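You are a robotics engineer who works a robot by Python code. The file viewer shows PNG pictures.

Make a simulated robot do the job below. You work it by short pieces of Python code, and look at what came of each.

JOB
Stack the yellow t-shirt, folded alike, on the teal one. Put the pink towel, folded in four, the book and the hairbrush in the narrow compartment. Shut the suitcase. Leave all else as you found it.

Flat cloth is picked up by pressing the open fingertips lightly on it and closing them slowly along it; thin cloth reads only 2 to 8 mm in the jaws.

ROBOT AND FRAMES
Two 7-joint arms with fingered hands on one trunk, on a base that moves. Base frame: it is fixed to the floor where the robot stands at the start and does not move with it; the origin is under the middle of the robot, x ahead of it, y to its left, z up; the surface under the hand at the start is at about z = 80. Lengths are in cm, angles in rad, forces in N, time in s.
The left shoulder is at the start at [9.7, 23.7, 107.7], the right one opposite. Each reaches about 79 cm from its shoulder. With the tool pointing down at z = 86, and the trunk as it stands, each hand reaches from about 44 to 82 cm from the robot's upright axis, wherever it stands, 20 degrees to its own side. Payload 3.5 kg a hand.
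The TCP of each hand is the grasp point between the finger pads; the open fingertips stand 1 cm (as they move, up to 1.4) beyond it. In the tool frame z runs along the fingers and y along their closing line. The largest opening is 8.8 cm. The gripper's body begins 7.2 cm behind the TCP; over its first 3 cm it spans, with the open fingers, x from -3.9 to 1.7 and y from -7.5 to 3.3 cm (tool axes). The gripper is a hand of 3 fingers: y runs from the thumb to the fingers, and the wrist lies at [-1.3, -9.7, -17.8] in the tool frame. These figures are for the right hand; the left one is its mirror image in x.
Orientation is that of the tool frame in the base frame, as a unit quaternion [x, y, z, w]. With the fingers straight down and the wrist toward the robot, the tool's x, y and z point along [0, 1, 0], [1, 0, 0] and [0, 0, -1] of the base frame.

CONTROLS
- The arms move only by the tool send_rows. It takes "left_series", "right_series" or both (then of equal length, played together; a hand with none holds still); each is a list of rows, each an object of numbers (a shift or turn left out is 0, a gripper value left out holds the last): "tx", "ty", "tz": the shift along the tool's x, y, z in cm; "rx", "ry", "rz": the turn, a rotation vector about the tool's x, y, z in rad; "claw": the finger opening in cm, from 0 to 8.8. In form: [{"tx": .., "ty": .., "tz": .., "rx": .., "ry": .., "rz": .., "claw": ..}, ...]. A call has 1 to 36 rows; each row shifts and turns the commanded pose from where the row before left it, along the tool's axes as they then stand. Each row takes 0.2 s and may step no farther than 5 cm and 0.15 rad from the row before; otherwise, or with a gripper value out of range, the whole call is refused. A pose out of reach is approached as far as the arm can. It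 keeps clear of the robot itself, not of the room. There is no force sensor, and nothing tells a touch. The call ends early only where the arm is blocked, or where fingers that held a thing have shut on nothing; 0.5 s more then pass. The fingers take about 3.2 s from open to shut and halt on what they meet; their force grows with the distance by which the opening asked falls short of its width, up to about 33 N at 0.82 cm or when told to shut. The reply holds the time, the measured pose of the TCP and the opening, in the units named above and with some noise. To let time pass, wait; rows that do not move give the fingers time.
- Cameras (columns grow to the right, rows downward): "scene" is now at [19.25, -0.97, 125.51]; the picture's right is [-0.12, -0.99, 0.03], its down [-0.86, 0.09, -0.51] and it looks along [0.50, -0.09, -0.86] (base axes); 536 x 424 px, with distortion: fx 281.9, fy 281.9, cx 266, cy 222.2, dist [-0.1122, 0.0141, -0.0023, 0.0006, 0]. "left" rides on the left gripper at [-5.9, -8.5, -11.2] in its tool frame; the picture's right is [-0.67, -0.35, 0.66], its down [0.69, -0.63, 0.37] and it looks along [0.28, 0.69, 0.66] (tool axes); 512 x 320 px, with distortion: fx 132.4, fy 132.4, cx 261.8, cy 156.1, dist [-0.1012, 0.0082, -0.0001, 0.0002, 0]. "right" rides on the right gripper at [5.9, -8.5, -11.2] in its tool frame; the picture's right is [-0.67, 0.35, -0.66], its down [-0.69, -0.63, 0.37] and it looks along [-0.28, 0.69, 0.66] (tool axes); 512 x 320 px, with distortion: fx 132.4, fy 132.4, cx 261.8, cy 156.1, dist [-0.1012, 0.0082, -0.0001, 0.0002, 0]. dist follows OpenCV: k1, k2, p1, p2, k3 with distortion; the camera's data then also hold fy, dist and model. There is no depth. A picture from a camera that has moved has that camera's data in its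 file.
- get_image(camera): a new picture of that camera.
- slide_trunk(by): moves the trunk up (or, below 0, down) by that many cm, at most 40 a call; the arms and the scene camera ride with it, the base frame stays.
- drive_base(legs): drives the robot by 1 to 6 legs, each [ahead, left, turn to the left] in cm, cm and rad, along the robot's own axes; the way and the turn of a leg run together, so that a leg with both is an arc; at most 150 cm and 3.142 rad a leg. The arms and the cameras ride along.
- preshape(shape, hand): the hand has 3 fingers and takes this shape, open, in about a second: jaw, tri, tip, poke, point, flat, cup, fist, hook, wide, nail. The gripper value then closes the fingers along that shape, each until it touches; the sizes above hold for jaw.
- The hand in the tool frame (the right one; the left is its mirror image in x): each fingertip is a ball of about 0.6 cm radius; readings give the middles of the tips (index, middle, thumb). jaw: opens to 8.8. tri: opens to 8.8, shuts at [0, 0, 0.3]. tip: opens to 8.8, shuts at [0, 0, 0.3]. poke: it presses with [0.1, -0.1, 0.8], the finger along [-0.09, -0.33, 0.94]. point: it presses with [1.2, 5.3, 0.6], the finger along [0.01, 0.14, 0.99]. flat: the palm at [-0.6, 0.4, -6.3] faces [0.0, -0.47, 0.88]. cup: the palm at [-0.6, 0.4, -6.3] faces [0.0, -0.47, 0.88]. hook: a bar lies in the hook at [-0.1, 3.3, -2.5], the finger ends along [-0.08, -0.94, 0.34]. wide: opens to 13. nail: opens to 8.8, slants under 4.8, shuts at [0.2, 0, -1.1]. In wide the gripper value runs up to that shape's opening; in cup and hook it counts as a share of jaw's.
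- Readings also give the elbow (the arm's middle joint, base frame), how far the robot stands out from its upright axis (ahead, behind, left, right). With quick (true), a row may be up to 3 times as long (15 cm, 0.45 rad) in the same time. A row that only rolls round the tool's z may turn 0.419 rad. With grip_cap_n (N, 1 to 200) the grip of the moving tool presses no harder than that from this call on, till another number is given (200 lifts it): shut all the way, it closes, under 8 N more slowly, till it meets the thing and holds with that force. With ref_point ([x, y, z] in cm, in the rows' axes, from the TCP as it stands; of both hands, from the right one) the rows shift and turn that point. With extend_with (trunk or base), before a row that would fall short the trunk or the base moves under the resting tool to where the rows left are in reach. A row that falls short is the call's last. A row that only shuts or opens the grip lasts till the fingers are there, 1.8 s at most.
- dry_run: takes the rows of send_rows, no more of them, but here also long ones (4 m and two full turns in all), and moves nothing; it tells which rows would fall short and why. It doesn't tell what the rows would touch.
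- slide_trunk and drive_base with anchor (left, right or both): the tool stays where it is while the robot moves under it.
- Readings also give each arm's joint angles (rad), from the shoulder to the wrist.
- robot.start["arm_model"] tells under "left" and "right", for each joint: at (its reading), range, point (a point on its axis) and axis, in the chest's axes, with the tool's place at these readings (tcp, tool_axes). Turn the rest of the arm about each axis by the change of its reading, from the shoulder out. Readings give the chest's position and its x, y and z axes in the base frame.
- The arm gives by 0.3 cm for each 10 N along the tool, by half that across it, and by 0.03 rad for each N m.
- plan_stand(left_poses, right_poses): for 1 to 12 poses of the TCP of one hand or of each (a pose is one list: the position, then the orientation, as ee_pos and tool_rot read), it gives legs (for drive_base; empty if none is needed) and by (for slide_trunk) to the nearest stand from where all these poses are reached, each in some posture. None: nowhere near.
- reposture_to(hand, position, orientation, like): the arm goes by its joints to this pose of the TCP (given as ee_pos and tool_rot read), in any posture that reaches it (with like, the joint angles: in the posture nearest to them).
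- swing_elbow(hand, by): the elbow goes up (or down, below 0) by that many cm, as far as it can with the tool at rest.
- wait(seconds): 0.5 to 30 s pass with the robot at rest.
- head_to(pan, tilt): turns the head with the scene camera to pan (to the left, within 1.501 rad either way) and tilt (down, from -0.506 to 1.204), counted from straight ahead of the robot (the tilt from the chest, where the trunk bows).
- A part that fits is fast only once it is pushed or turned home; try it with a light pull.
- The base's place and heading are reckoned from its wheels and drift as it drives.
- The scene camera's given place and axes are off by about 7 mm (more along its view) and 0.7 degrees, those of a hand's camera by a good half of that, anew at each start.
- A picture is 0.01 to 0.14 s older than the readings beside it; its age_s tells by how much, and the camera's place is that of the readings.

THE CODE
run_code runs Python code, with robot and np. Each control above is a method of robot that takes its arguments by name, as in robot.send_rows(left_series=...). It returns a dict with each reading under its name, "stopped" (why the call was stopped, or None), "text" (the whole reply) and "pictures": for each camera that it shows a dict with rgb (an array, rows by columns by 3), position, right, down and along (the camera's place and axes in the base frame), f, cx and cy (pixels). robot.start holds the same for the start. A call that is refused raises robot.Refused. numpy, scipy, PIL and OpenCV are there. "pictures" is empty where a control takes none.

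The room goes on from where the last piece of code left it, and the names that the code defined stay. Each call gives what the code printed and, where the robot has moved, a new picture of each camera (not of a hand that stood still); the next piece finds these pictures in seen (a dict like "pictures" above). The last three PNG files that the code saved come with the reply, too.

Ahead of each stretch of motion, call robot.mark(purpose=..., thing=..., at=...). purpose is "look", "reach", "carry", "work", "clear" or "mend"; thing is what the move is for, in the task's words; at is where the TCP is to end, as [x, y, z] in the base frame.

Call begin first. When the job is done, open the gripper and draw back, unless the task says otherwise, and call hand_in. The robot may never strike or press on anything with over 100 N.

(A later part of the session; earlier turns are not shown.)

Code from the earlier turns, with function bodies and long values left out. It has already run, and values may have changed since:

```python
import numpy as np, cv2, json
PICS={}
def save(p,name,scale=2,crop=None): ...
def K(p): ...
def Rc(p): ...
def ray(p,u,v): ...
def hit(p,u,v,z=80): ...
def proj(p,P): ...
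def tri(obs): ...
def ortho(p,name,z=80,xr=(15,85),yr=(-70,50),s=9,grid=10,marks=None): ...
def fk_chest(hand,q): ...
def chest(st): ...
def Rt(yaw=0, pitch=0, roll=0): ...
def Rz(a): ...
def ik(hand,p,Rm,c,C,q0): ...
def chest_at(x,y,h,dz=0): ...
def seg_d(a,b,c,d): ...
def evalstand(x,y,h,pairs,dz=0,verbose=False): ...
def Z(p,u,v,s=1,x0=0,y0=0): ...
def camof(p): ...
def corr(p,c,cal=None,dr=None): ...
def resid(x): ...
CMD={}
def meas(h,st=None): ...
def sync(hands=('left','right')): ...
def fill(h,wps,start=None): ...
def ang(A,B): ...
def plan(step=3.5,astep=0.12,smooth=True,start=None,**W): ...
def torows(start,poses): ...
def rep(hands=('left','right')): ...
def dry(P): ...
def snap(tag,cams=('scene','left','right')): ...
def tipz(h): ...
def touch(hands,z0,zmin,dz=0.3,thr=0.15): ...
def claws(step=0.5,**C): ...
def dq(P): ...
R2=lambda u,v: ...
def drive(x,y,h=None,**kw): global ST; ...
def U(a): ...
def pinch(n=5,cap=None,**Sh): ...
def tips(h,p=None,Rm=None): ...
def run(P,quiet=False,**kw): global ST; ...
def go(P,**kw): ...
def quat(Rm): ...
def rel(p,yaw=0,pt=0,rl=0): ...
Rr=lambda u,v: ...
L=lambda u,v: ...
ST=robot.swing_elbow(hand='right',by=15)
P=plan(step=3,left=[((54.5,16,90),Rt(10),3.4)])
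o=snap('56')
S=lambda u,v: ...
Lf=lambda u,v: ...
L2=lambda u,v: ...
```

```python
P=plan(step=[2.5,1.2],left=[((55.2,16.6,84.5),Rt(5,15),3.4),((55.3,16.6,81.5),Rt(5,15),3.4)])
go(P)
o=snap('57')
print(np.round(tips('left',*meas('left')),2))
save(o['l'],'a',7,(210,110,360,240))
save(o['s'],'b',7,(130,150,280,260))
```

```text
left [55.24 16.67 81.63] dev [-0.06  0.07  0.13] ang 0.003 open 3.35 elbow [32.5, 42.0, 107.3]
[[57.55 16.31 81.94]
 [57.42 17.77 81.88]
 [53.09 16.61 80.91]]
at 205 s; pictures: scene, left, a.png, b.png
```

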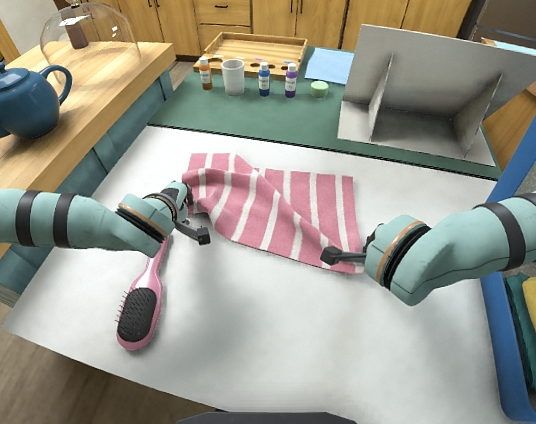

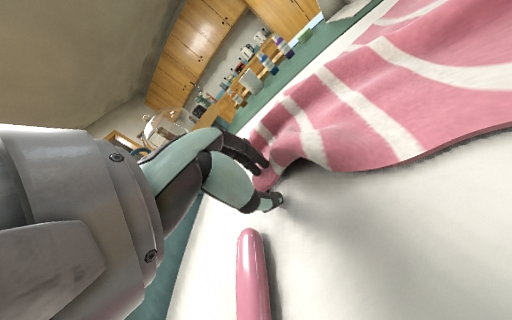

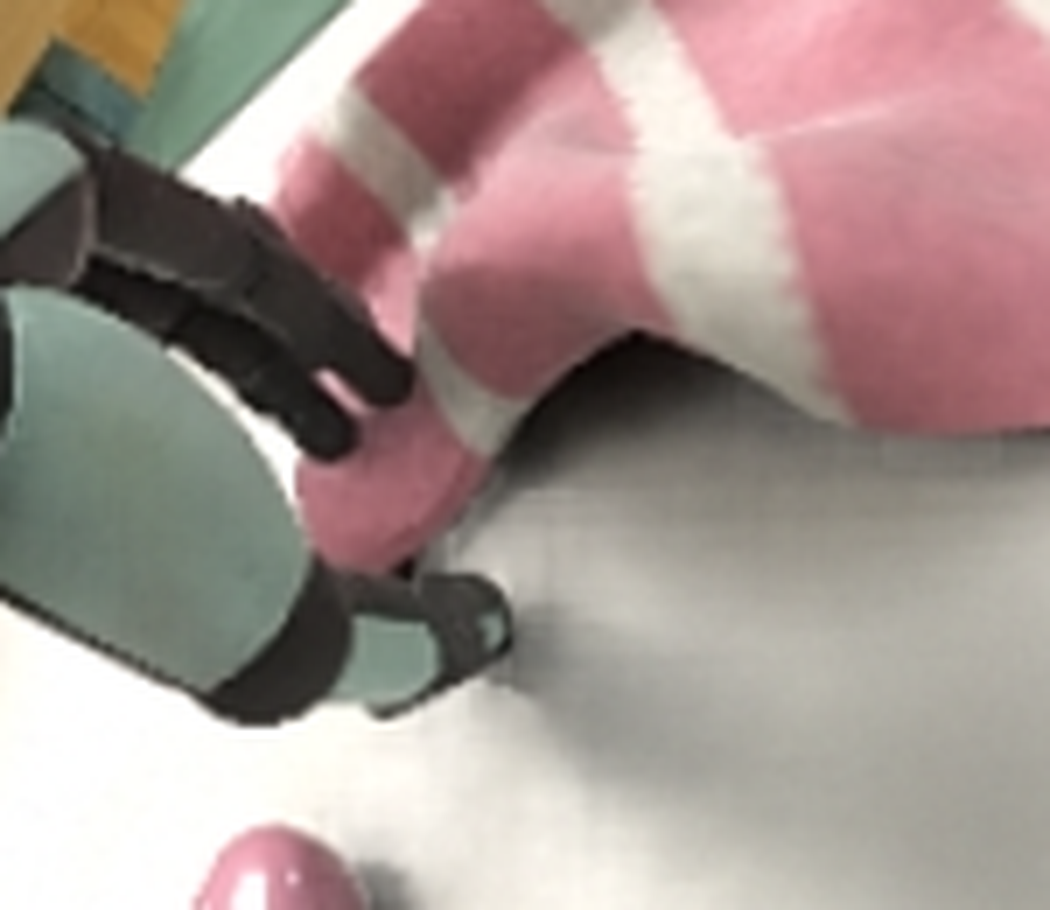

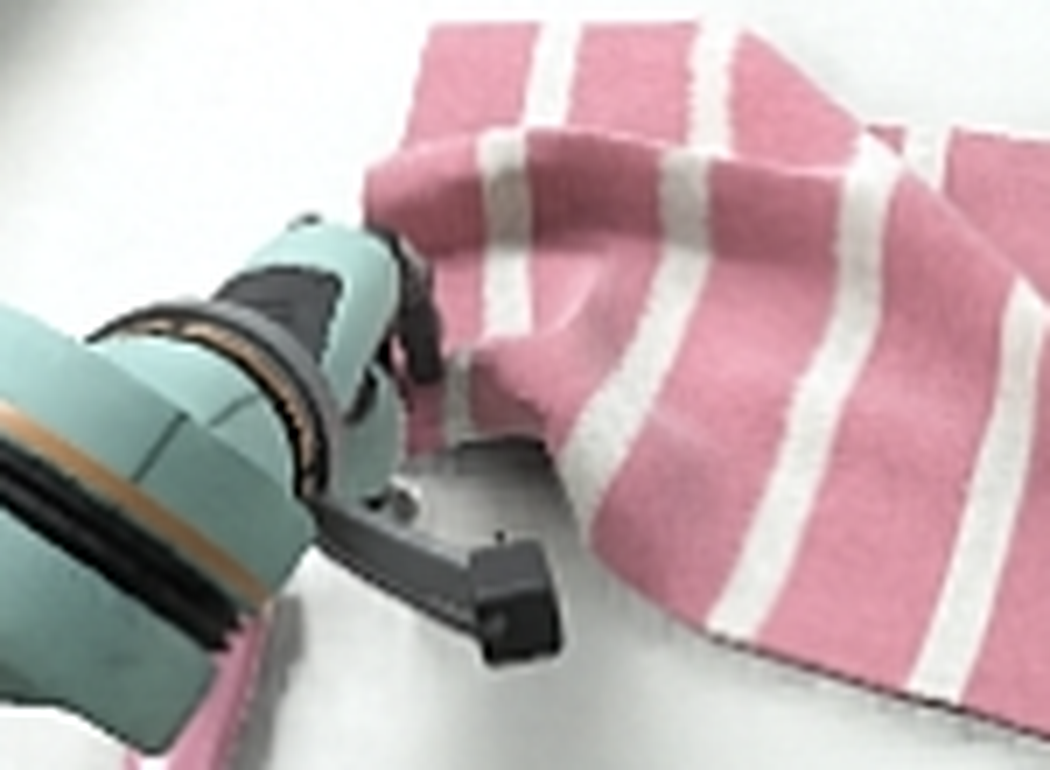

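```python
L3=lambda u,v:Z(o['l'],u,v,7,210,110);S3=lambda u,v:Z(o['s'],u,v,7,130,150)
print('stripe1 edge',tri([L3(493,457),S3(447,447)]), tri([L3(530,403),S3(472,438)]))
for z in (80.2,81,82): print(z,hit(*L3(493,457),z),hit(*L3(420,548),z),hit(*L3(635,330),z),hit(*S3(447,447),z))
print('arch shadow start',hit(*L3(470,510),80))
save(o['l'],'a',14,(245,150,310,210))
```

```text
stripe1 edge (array([55.96419339, 15.66734479, 80.13470113]), [1.4, 0.8]) (array([55.87538827, 14.590612  , 80.68466113]), [2.9, 1.7])
80.2 [55.9744144  15.47974849 80.2       ] [55.29422004 17.40717744 80.2       ] [56.2258868  12.24330001 80.2       ] [55.83207862 15.79599385 80.2       ]
81 [55.07107799 15.03818749 81.        ] [54.44468579 16.81316024 81.        ] [55.30265938 12.05773633 81.        ] [55.22260251 15.505381   81.        ]
82 [53.94190749 14.48623625 82.        ] [53.38276799 16.07063875 82.        ] [54.1486251  11.82578172 82.        ] [54.46075737 15.14211492 82.        ]
arch shadow start [55.49683406 16.3372614  80.        ]
at 205 s; pictures: a.png
```

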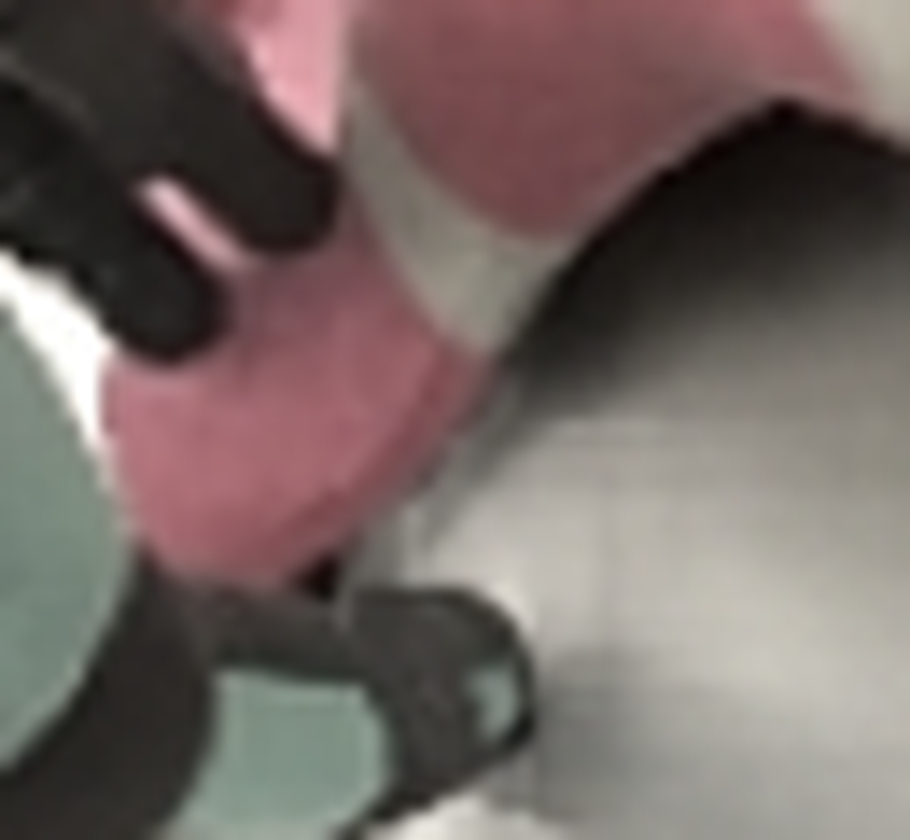

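```python
P=plan(step=0.6,astep=0.06,left=[((56.2,16.8,80.85),Rt(5,6),2.2)])
run(P)
pinch(5,20,left=(0.4,0,-0.05))
print(np.round(tips('left',*meas('left')),2))
P=plan(step=1,left=[((56,16.8,84.5),Rt(5,6),0)])
run(P)
o=snap('58')
save(o['l'],'a',7,(210,110,360,240))
save(o['s'],'b',7,(130,150,280,260))
```

```text
left [56.24 16.84 81.31] dev [0.04 0.04 0.46] ang 0.009 open 1.86 elbow [33.1, 41.4, 108.5]
left [56.73 16.86 81.28] dev [0.13 0.06 0.48] ang 0.009 open 0.5 elbow [33.2, 41.3, 108.4]
[[56.64 16.14 81.31]
 [57.2  17.8  81.43]
 [57.17 16.88 81.65]]
STOPPED stopped in row 4 (left hand): the held thing left the tool; the commanded pose is now the measured one []
left [56.09 16.87 84.41] dev [ 0.09  0.07 -0.09] ang 0.003 open 0.0 elbow [32.7, 41.9, 110.3]
at 210 s; pictures: scene, left, a.png, b.png
```

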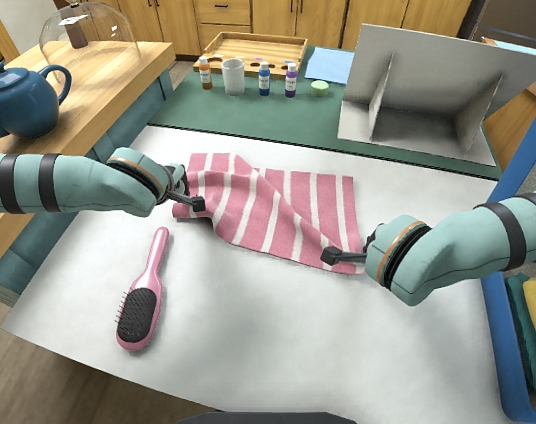

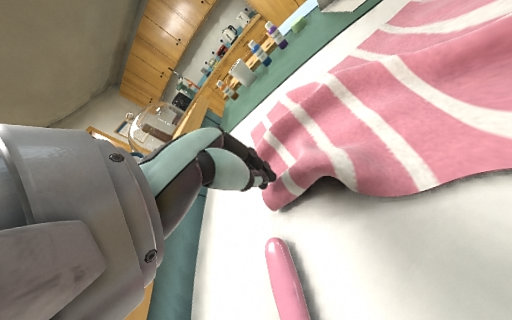

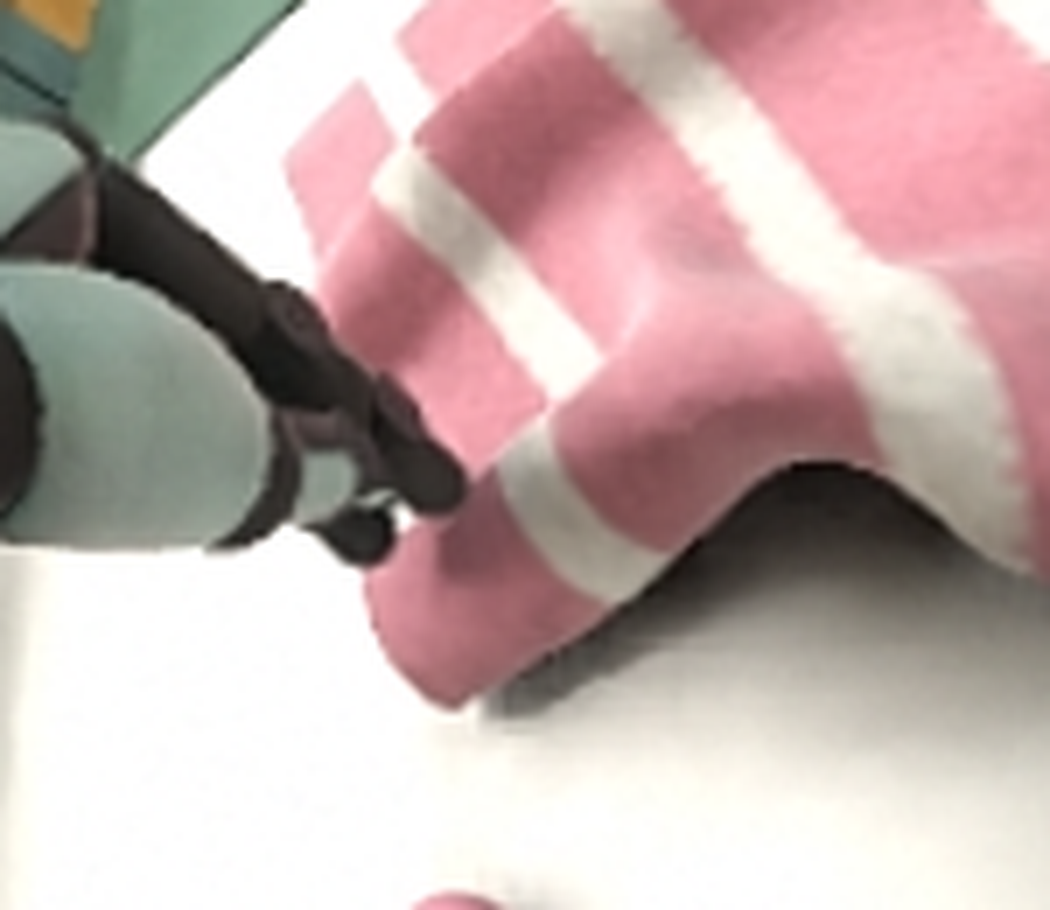

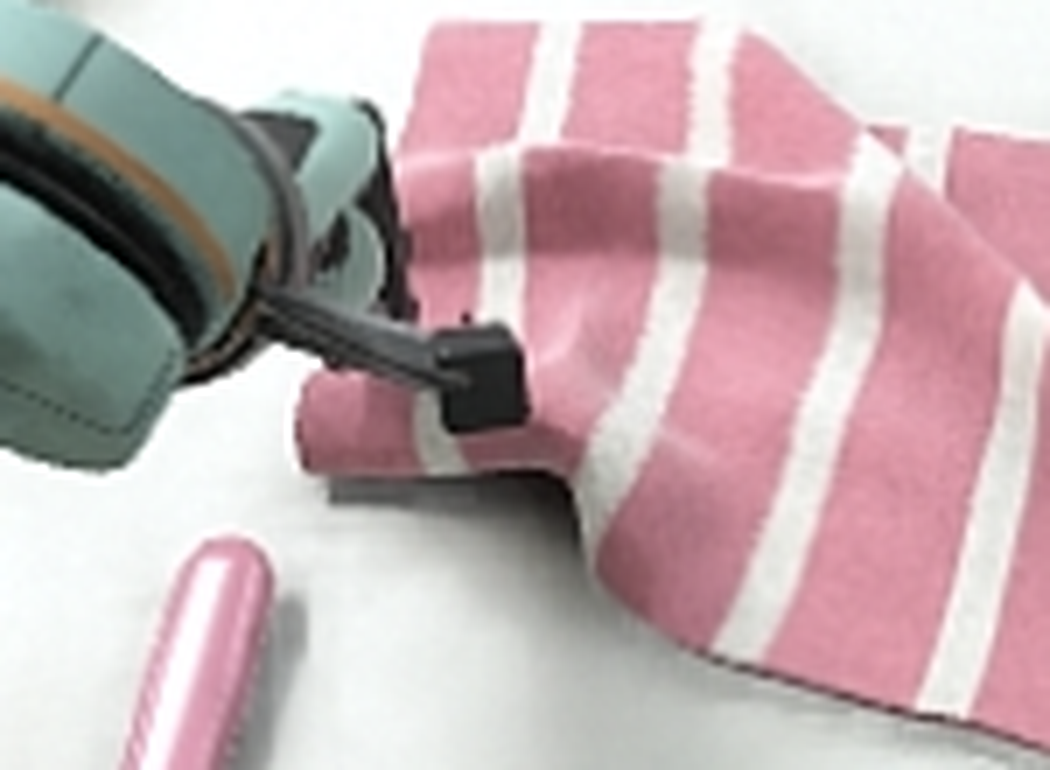

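```python
L3=lambda u,v:Z(o['l'],u,v,7,210,110);S3=lambda u,v:Z(o['s'],u,v,7,130,150)
print('stripe1 edge',tri([L3(612,603),S3(428,473)]), tri([L3(668,553),S3(468,472)]))
print('D',tri([L3(452,710),S3(310,472)]))
print('ridge left',tri([L3(365,580),S3(300,395)]))
print('stripe 2 edge',tri([L3(915,505),S3(572,478)]),tri([L3(1035,575),S3(592,555)]))
for z in (80.2,81,82,83): print(z,hit(*L3(612,603),z),hit(*S3(428,473),z),hit(*L3(452,710),z),hit(*L3(520,440),z))
print('shadow',hit(*L3(490,720),80),hit(*S3(330,503),80),hit(*S3(440,505),80))
print(o['l']['position'],o['s']['position'])
save(o['r'],'a',5,(0,0,200,130))
```

```text
stripe1 edge (array([54.07451432, 15.64082539, 81.20949515]), [1.1, 0.6]) (array([54.07793387, 14.36638221, 81.41165369]), [1.5, 0.8])
D (array([54.22722328, 19.40741578, 80.86657382]), [0.2, 0.1])
ridge left (array([57.79007327, 20.71172437, 80.47355667]), [1.8, 1.3])
stripe 2 edge (array([50.93374168, 10.47626459, 85.40361919]), [2.1, 0.8]) (array([50.53965226, 10.16223661, 82.6253775 ]), [0.3, 0.1])
80.2 [54.56919011 15.90461511 80.2       ] [54.87161686 16.14888402 80.2       ] [54.55418709 19.82238436 80.2       ] [58.77913872 16.20985424 80.2       ]
81 [54.14453903 15.58855328 81.        ] [54.28115679 15.85226752 81.        ] [54.13036114 19.29085568 81.        ] [58.1229517  15.87700507 81.        ]
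82 [53.61372518 15.19347599 82.        ] [53.5430817 15.4814969 82.       ] [53.6005787  18.62644482 82.        ] [57.30271792 15.46094361 82.        ]
83 [53.08291132 14.7983987  83.        ] [52.80500661 15.11072627 83.        ] [53.07079625 17.96203396 83.        ] [56.48248415 15.04488214 83.        ]
shadow [54.06509036 19.20122403 80.        ] [53.78695869 18.94177972 80.        ] [53.86767704 15.62665046 80.        ]
[46.84788669 10.15775747 94.74616039] [ 20.70922316  -1.01252984 126.485797  ]
at 210 s; pictures: a.png
```

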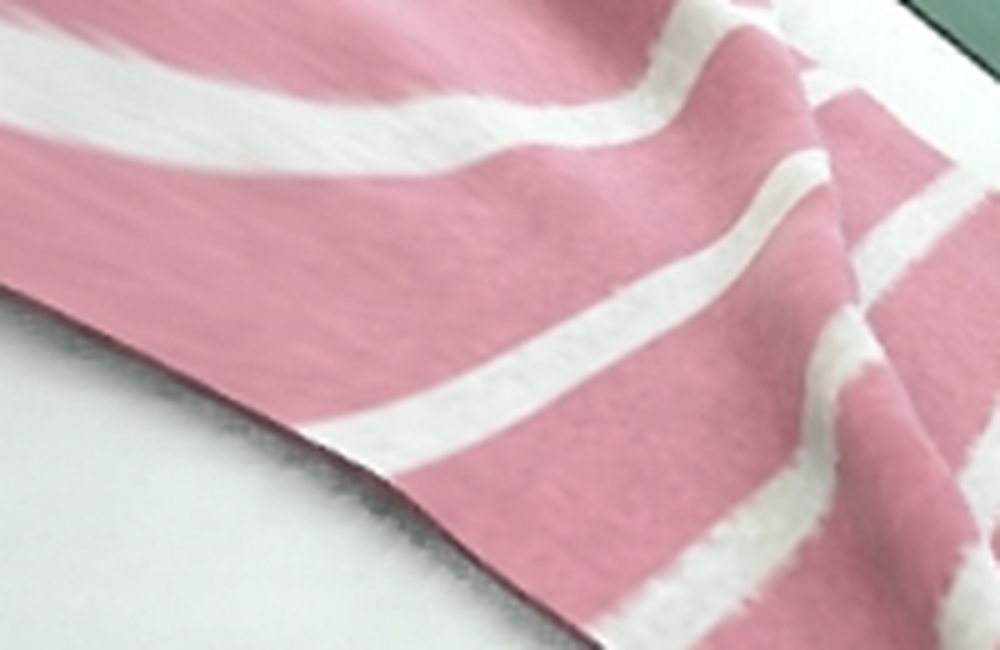

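```python
robot.mark(purpose='mend',thing='pink towel',at=[56,17.3,81.8])
CMD['left']=(CMD['left'][0],CMD['left'][1],0.0)
Rl=Rt(5,22)
def th2tcp(th,Rm,op): return np.array(th)-Rm@np.array([0,-(op/2+0.68),0.3])
P=plan(step=[0.45,1.0,0.8],astep=0.05,smooth=False,left=[((55.0,15,85.5),Rl,4.5),(th2tcp((52.6,14.2,80.85),Rl,4.5),Rl,4.5),(th2tcp((55.4,14.6,80.85),Rl,4.5),Rl,4.5)])
go(P)
o=snap('59')
print(np.round(tips('left',*meas('left')),2))
save(o['l'],'a',7,(210,110,360,240))
save(o['s'],'b',7,(130,150,280,260))
```

```text
left [57.95 14.8  82.28] dev [-0.04 -0.03  0.05] ang 0.004 open 4.42 elbow [33.9, 40.2, 106.1]
[[60.84 14.62 82.99]
 [60.57 16.03 82.9 ]
 [55.31 14.58 81.02]]
at 214 s; pictures: scene, left, a.png, b.png
```

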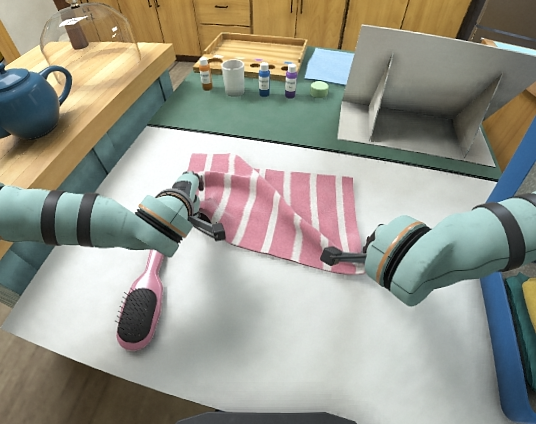

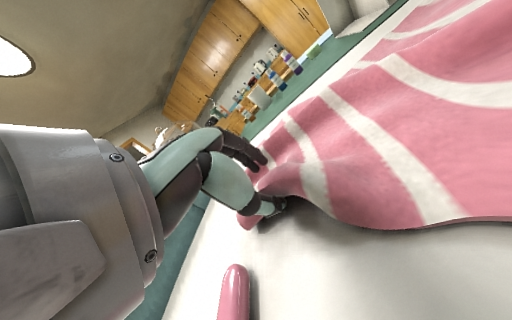

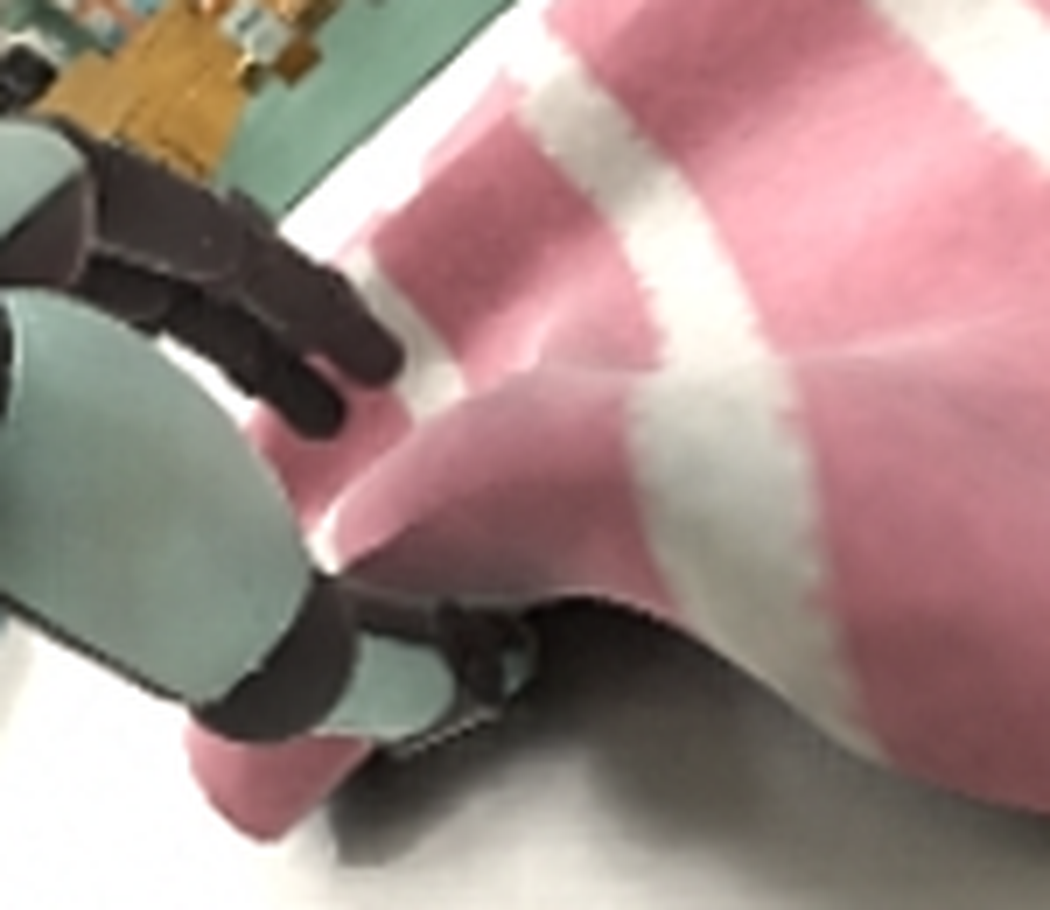

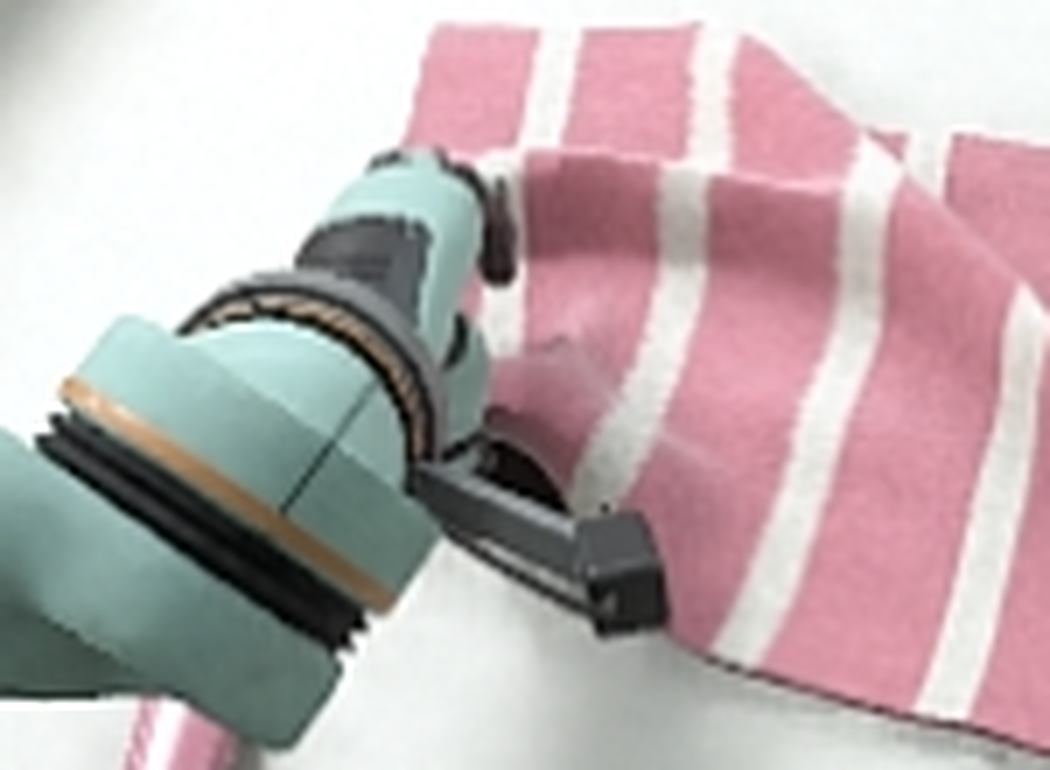

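```python
n=9
P={'left':[]}
for i in range(1,n+1):
    f=i/n;op=4.5*(1-f)
    th=np.array([55.4,14.6,80.85])+np.array([0.9,1.8,0.5])*min(1,f*1.5)
    P['left'].append((th2tcp(th,Rl,op),Rl,op))
P['left']+=[P['left'][-1]]*2
run(P,grip_cap_n=20)
print(np.round(tips('left',*meas('left')),2))
o=snap('60')
save(o['l'],'a',7,(210,110,360,240))
```

```text
left [56.68 16.53 81.88] dev [-0.14  0.08 -0.  ] ang 0.004 open 0.0 elbow [32.8, 41.7, 106.3]
[[57.22 16.01 81.59]
 [57.06 17.62 81.66]
 [55.78 16.5  80.97]]
at 217 s; pictures: scene, left, a.png
```

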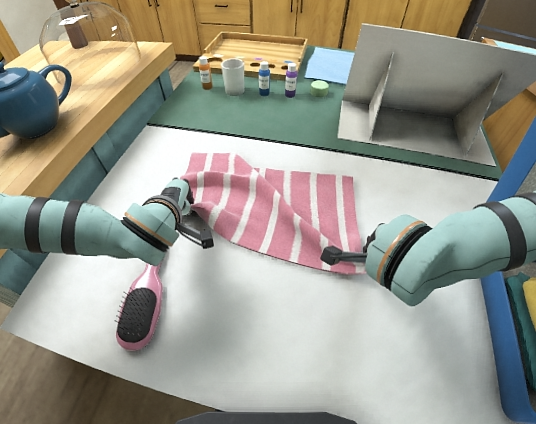

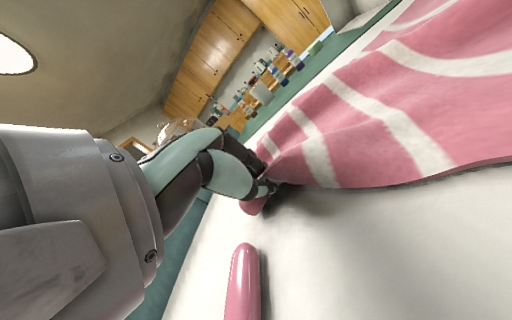

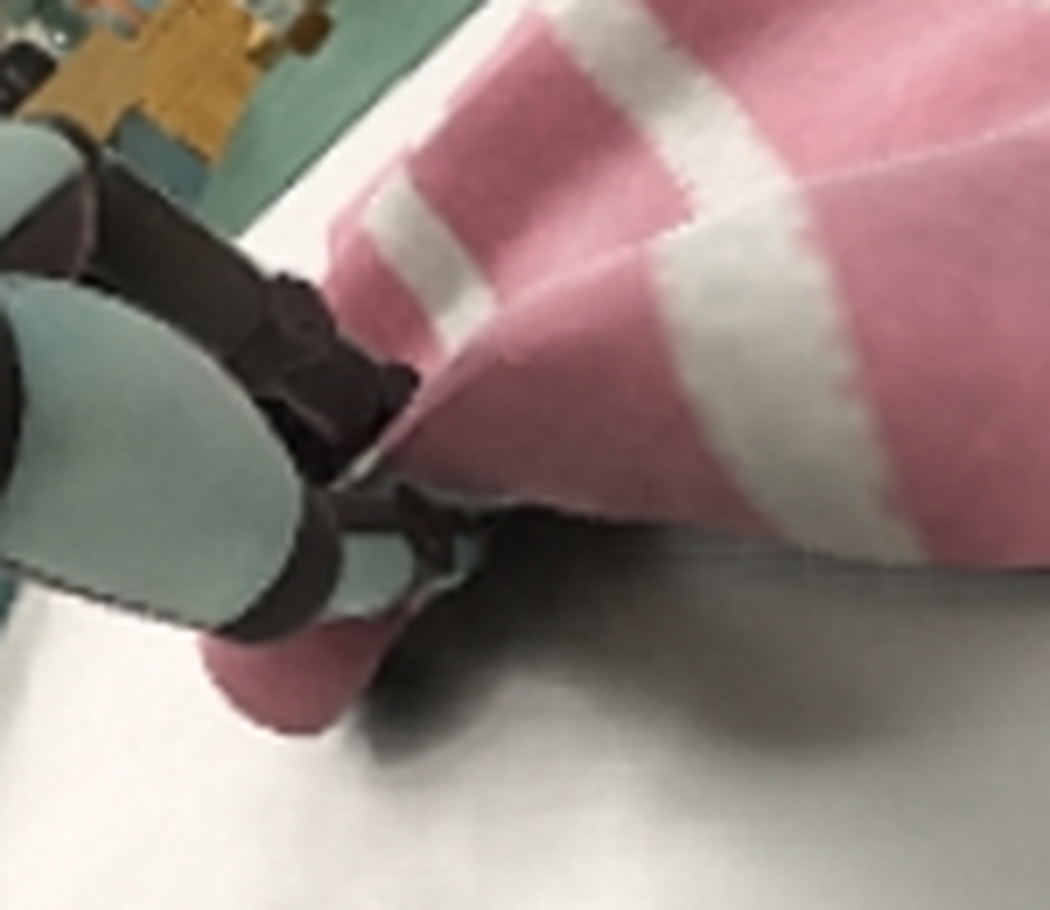

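```python
robot.mark(purpose='work',thing='pink towel',at=[54,17,87])
P=plan(step=1.0,astep=0.05,left=[((55,17,87),Rt(5,15),0)])
run(P)
print(ST['left_fingertips'])
o=snap('61')
save(o['l'],'a',7,(210,110,360,240))
save(o['s'],'b',5,(130,130,380,290))
```

```text
left [54.81 17.05 86.97] dev [-0.19  0.05 -0.03] ang 0.006 open 0.0 elbow [31.6, 42.9, 111.0]
[[-0.56, 0.35, 0.45], [0.89, 0.38, 0.36], [0.02, -1.02, 0.24]]
at 219 s; pictures: scene, left, a.png, b.png
```

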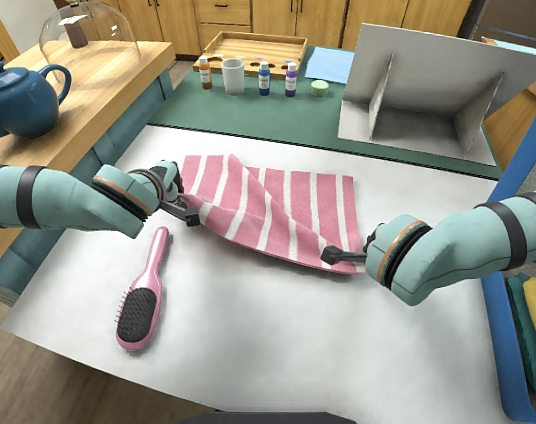

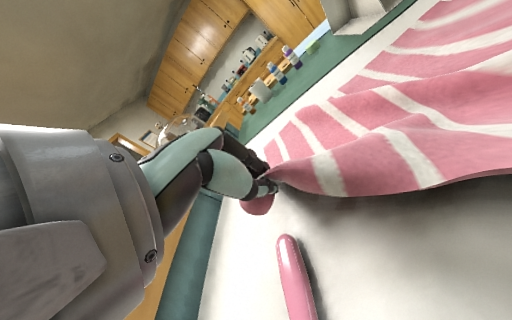

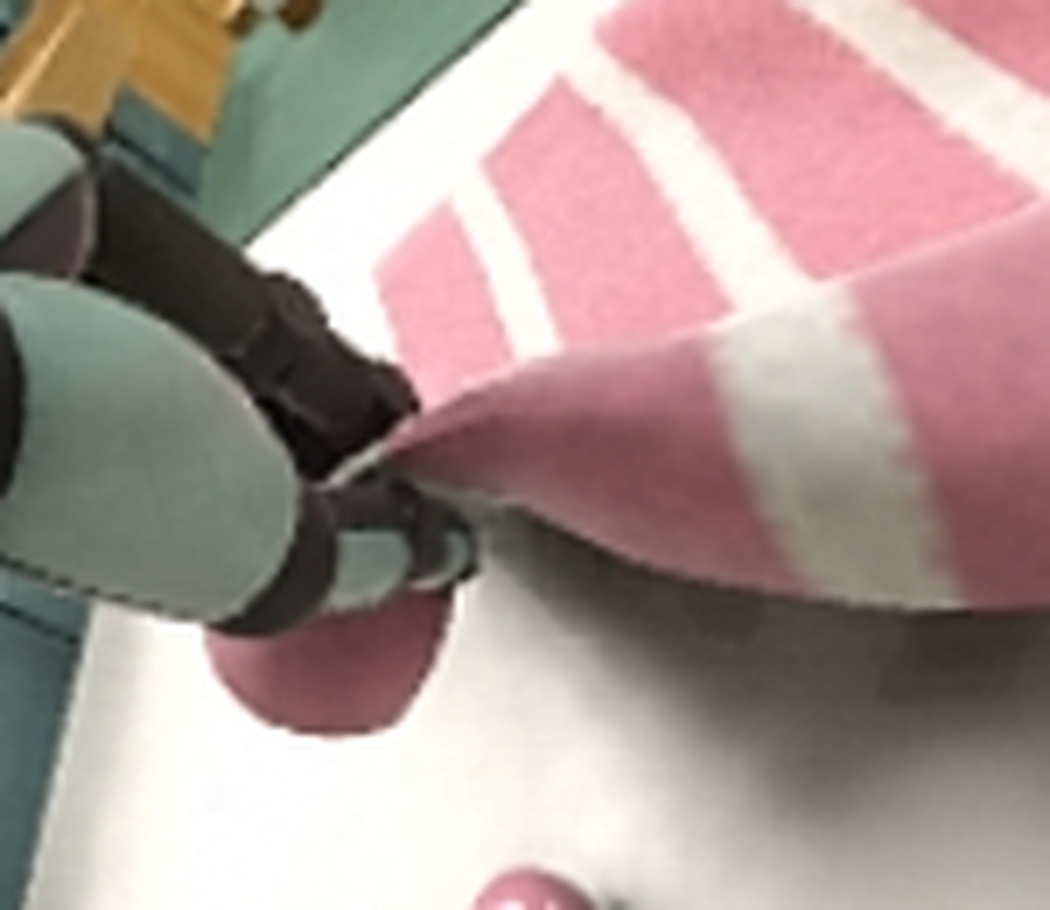

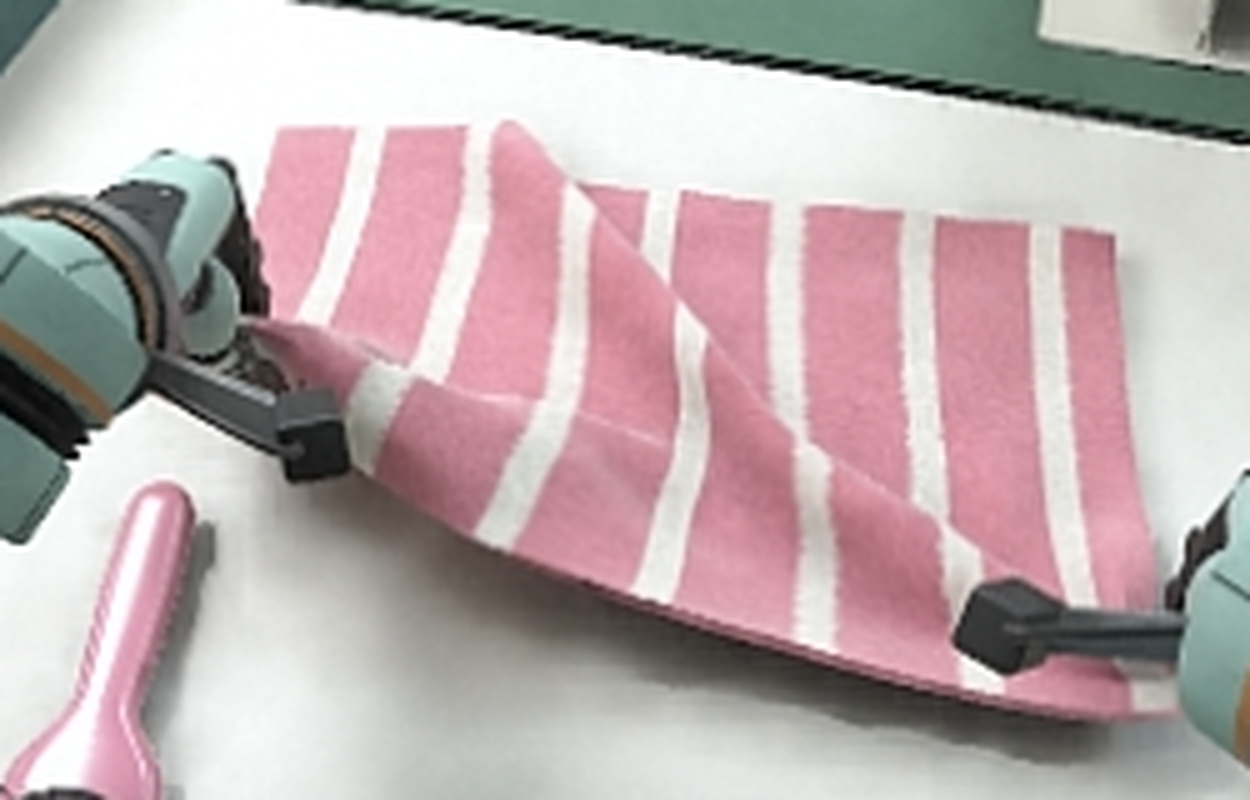

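```python
robot.mark(purpose='work',thing='pink towel',at=[53.2,11.8,111])
def two(c,hd,d=36.2,pl=15,pr=5,yl=5,yr=-12,cl=0):
    c=np.array(c,float);v=np.array([-np.sin(np.radians(hd)),np.cos(np.radians(hd)),0])
    return (c+v*d/2,Rt(hd+yl,pl),cl),(c-v*d/2,Rt(hd+yr,pr),cl)
W=[two((51,-1.5,92),-15,yl=15,yr=-10),two((51,-4,101),-12,yl=10,yr=-8,pr=10,pl=20),two((50,-6,110.5),-10,yl=5,yr=-5,pr=20,pl=25)]
P=plan(step=2.2,left=[w[0] for w in W],right=[w[1] for w in W])
print([round(float(np.linalg.norm(a[0]-b[0])),1) for a,b in zip(P['left'],P['right'])])
go(P)
o=snap('62')
save(o['s'],'a',2)
save(o['l'],'b',2)
save(o['r'],'c',2)
```

```text
[36.6, 36.4, 36.3, 36.2, 36.2, 36.1, 36.2, 36.2, 36.2, 36.2, 36.2, 36.2, 36.2]
left [ 52.95  11.89 110.53] dev [-0.19  0.06  0.03] ang 0.008 open 0.0 elbow [28.3, 42.2, 122.1]
right [ 46.85 -23.85 110.54] dev [-0.01 -0.02  0.04] ang 0.005 open 0.38 elbow [25.2, -49.1, 121.1]
at 223 s; pictures: scene, right, left, a.png, b.png, c.png
```

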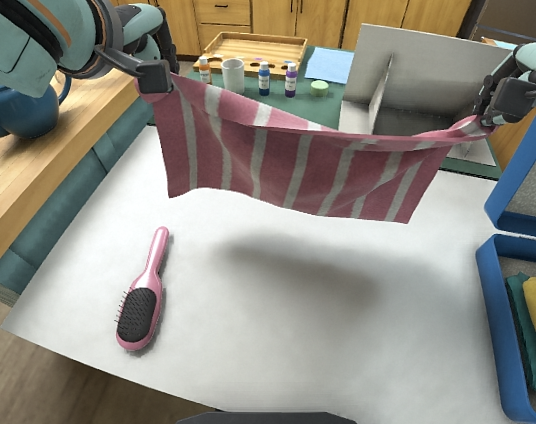

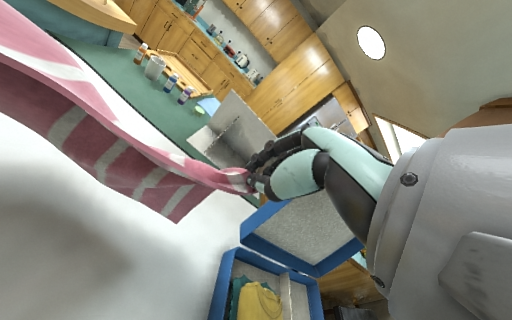

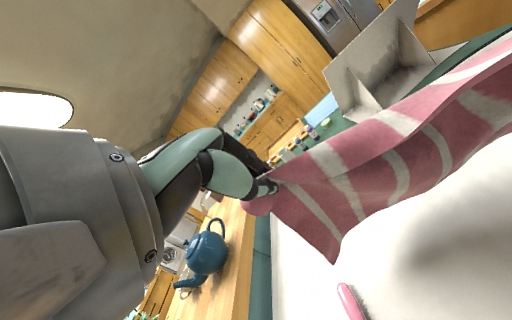

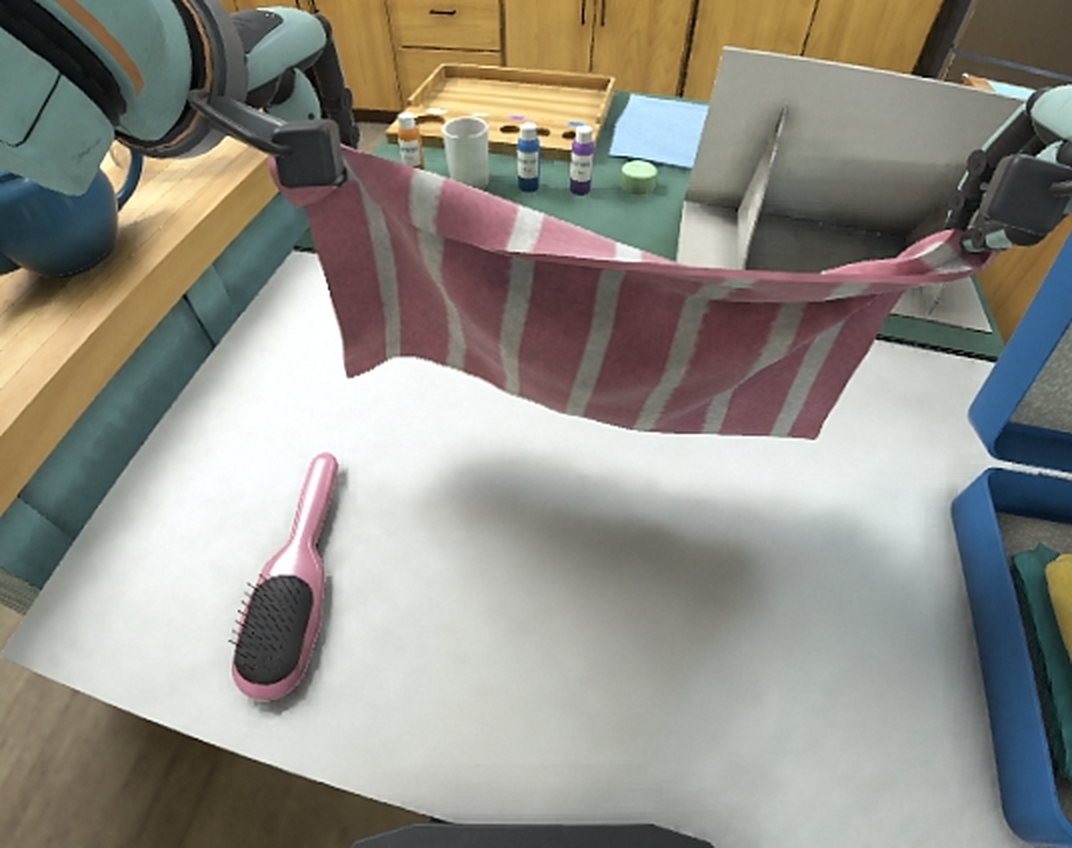

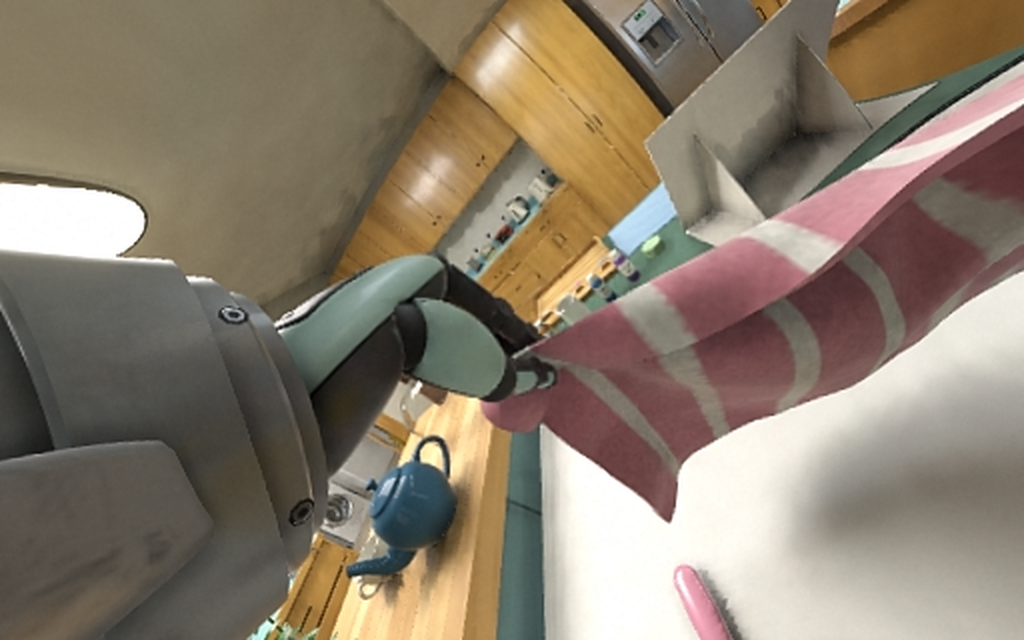

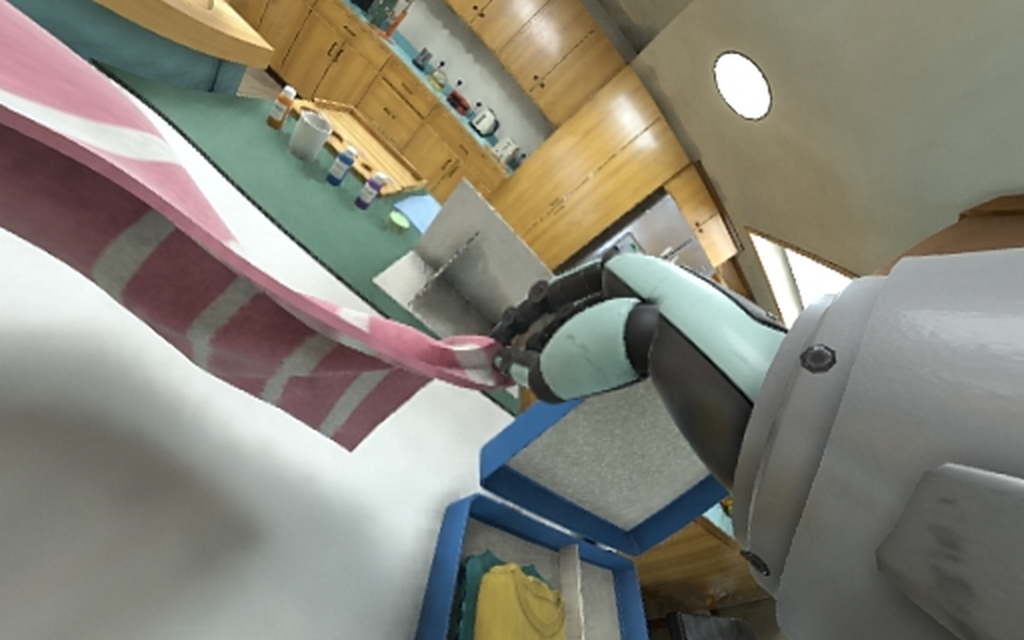

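```python
print(tri([Z(o['s'],348,377,2),Z(o['l'],670,520,2)]))
print(tri([Z(o['s'],817,439,2),Z(o['r'],351,450,2)]))
print(tri([Z(o['s'],512,394,2),Z(o['l'],790,410,2)]))
print(tri([Z(o['s'],575,415,2),Z(o['l'],888,360,2),Z(o['r'],105,290,2)]))
print(tri([Z(o['s'],645,431,2),Z(o['r'],198,366,2)]))
```

```text
(array([49.78780229, 14.68866361, 94.48476807]), [0.1, 0.1])
(array([ 47.32811063, -22.40512097,  91.73511356]), [1.0, 0.9])
(array([52.68690336,  2.18109781, 89.76331861]), [0.1, 0.1])
(array([47.97993667, -2.96158495, 94.54769459]), [6.8, 2.7, 7.2])
(array([49.03646877, -8.83680446, 90.15649509]), [1.1, 1.2])
at 223 s; pictures: none, as the robot has not moved
```

```python
robot.mark(purpose='work',thing='pink towel',at=[62.6,10.2,91])
W=[two((45.5,-5.2,103.5),-10,d=36.5,yl=5,yr=-5,pr=15,pl=20),two((50,-6,98.8),-10,d=36.6,yl=5,yr=-5,pr=12,pl=15),two((60,-7.7,91),-10,d=36.6,yl=5,yr=-5,pr=10,pl=15)]
P=plan(step=2.0,left=[w[0] for w in W],right=[w[1] for w in W])
go(P)
o=snap('63')
save(o['s'],'a',3,(120,110,440,320))
ortho(o['s'],'b',80.4,(35,75),(-35,25),16,5)
```

```text
NOT RUN: right hand would fall short: row 1, 2, 3, 4 (row 1: joint 4 at its end (1 is at the shoulder); short by 0.6 cm and 0.0 rad; another posture of the arm reaches the last pose; with extend_with the robot looks for a place from which the rows are in reach)
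at 224 s; pictures: scene, a.png, b.png
```

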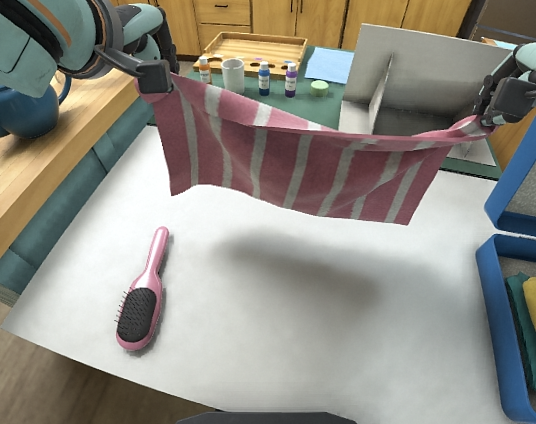

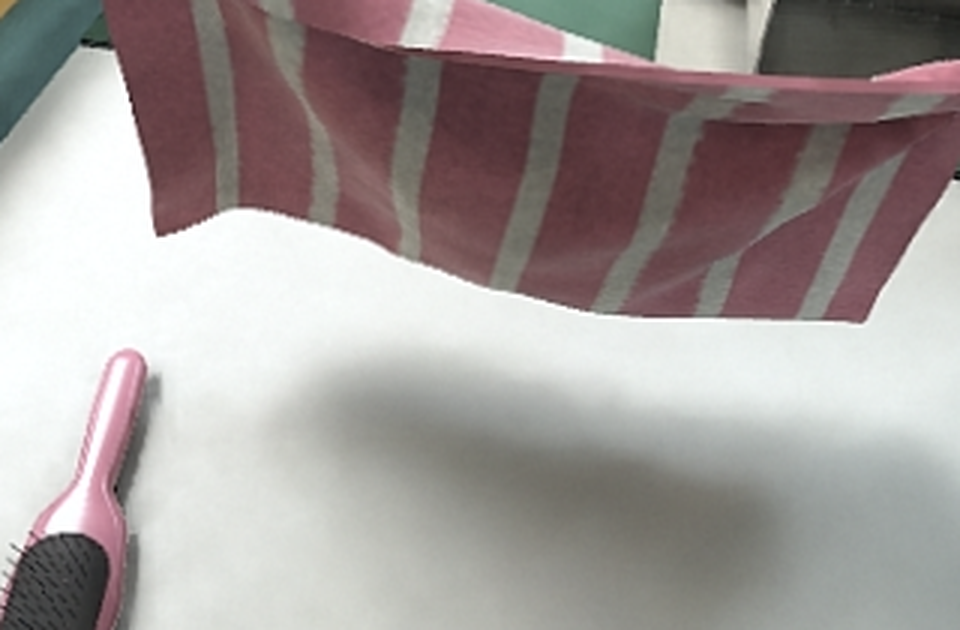

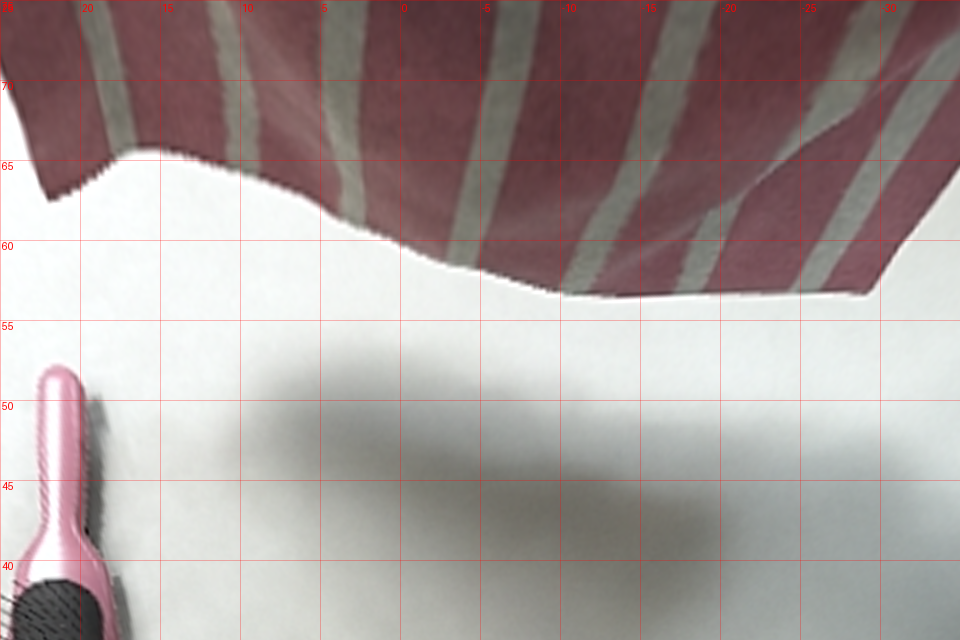

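```python
robot.mark(purpose='work',thing='pink towel',at=[66.7,8.5,91])
W=[two((49.8,-7,103.5),-10,d=36.5,yl=5,yr=-5,pr=12,pl=18),two((54,-7.8,98.8),-10,d=36.6,yl=5,yr=-5,pr=12,pl=15),two((63.5,-9.5,91),-10,d=36.6,yl=5,yr=-5,pr=12,pl=15)]
P=plan(step=2.0,left=[w[0] for w in W],right=[w[1] for w in W])
go(P)
o=snap('63')
save(o['s'],'a',3,(120,110,440,320))
ortho(o['s'],'b',80.4,(35,75),(-35,25),16,5)
```

```text
left [66.59  8.57 91.01] dev [-0.09  0.05  0.01] ang 0.003 open 0.0 elbow [37.2, 35.0, 111.2]
right [ 60.51 -27.29  90.97] dev [ 0.19  0.23 -0.03] ang 0.004 open 0.38 elbow [30.7, -48.3, 111.2]
at 228 s; pictures: scene, right, left, a.png, b.png
```

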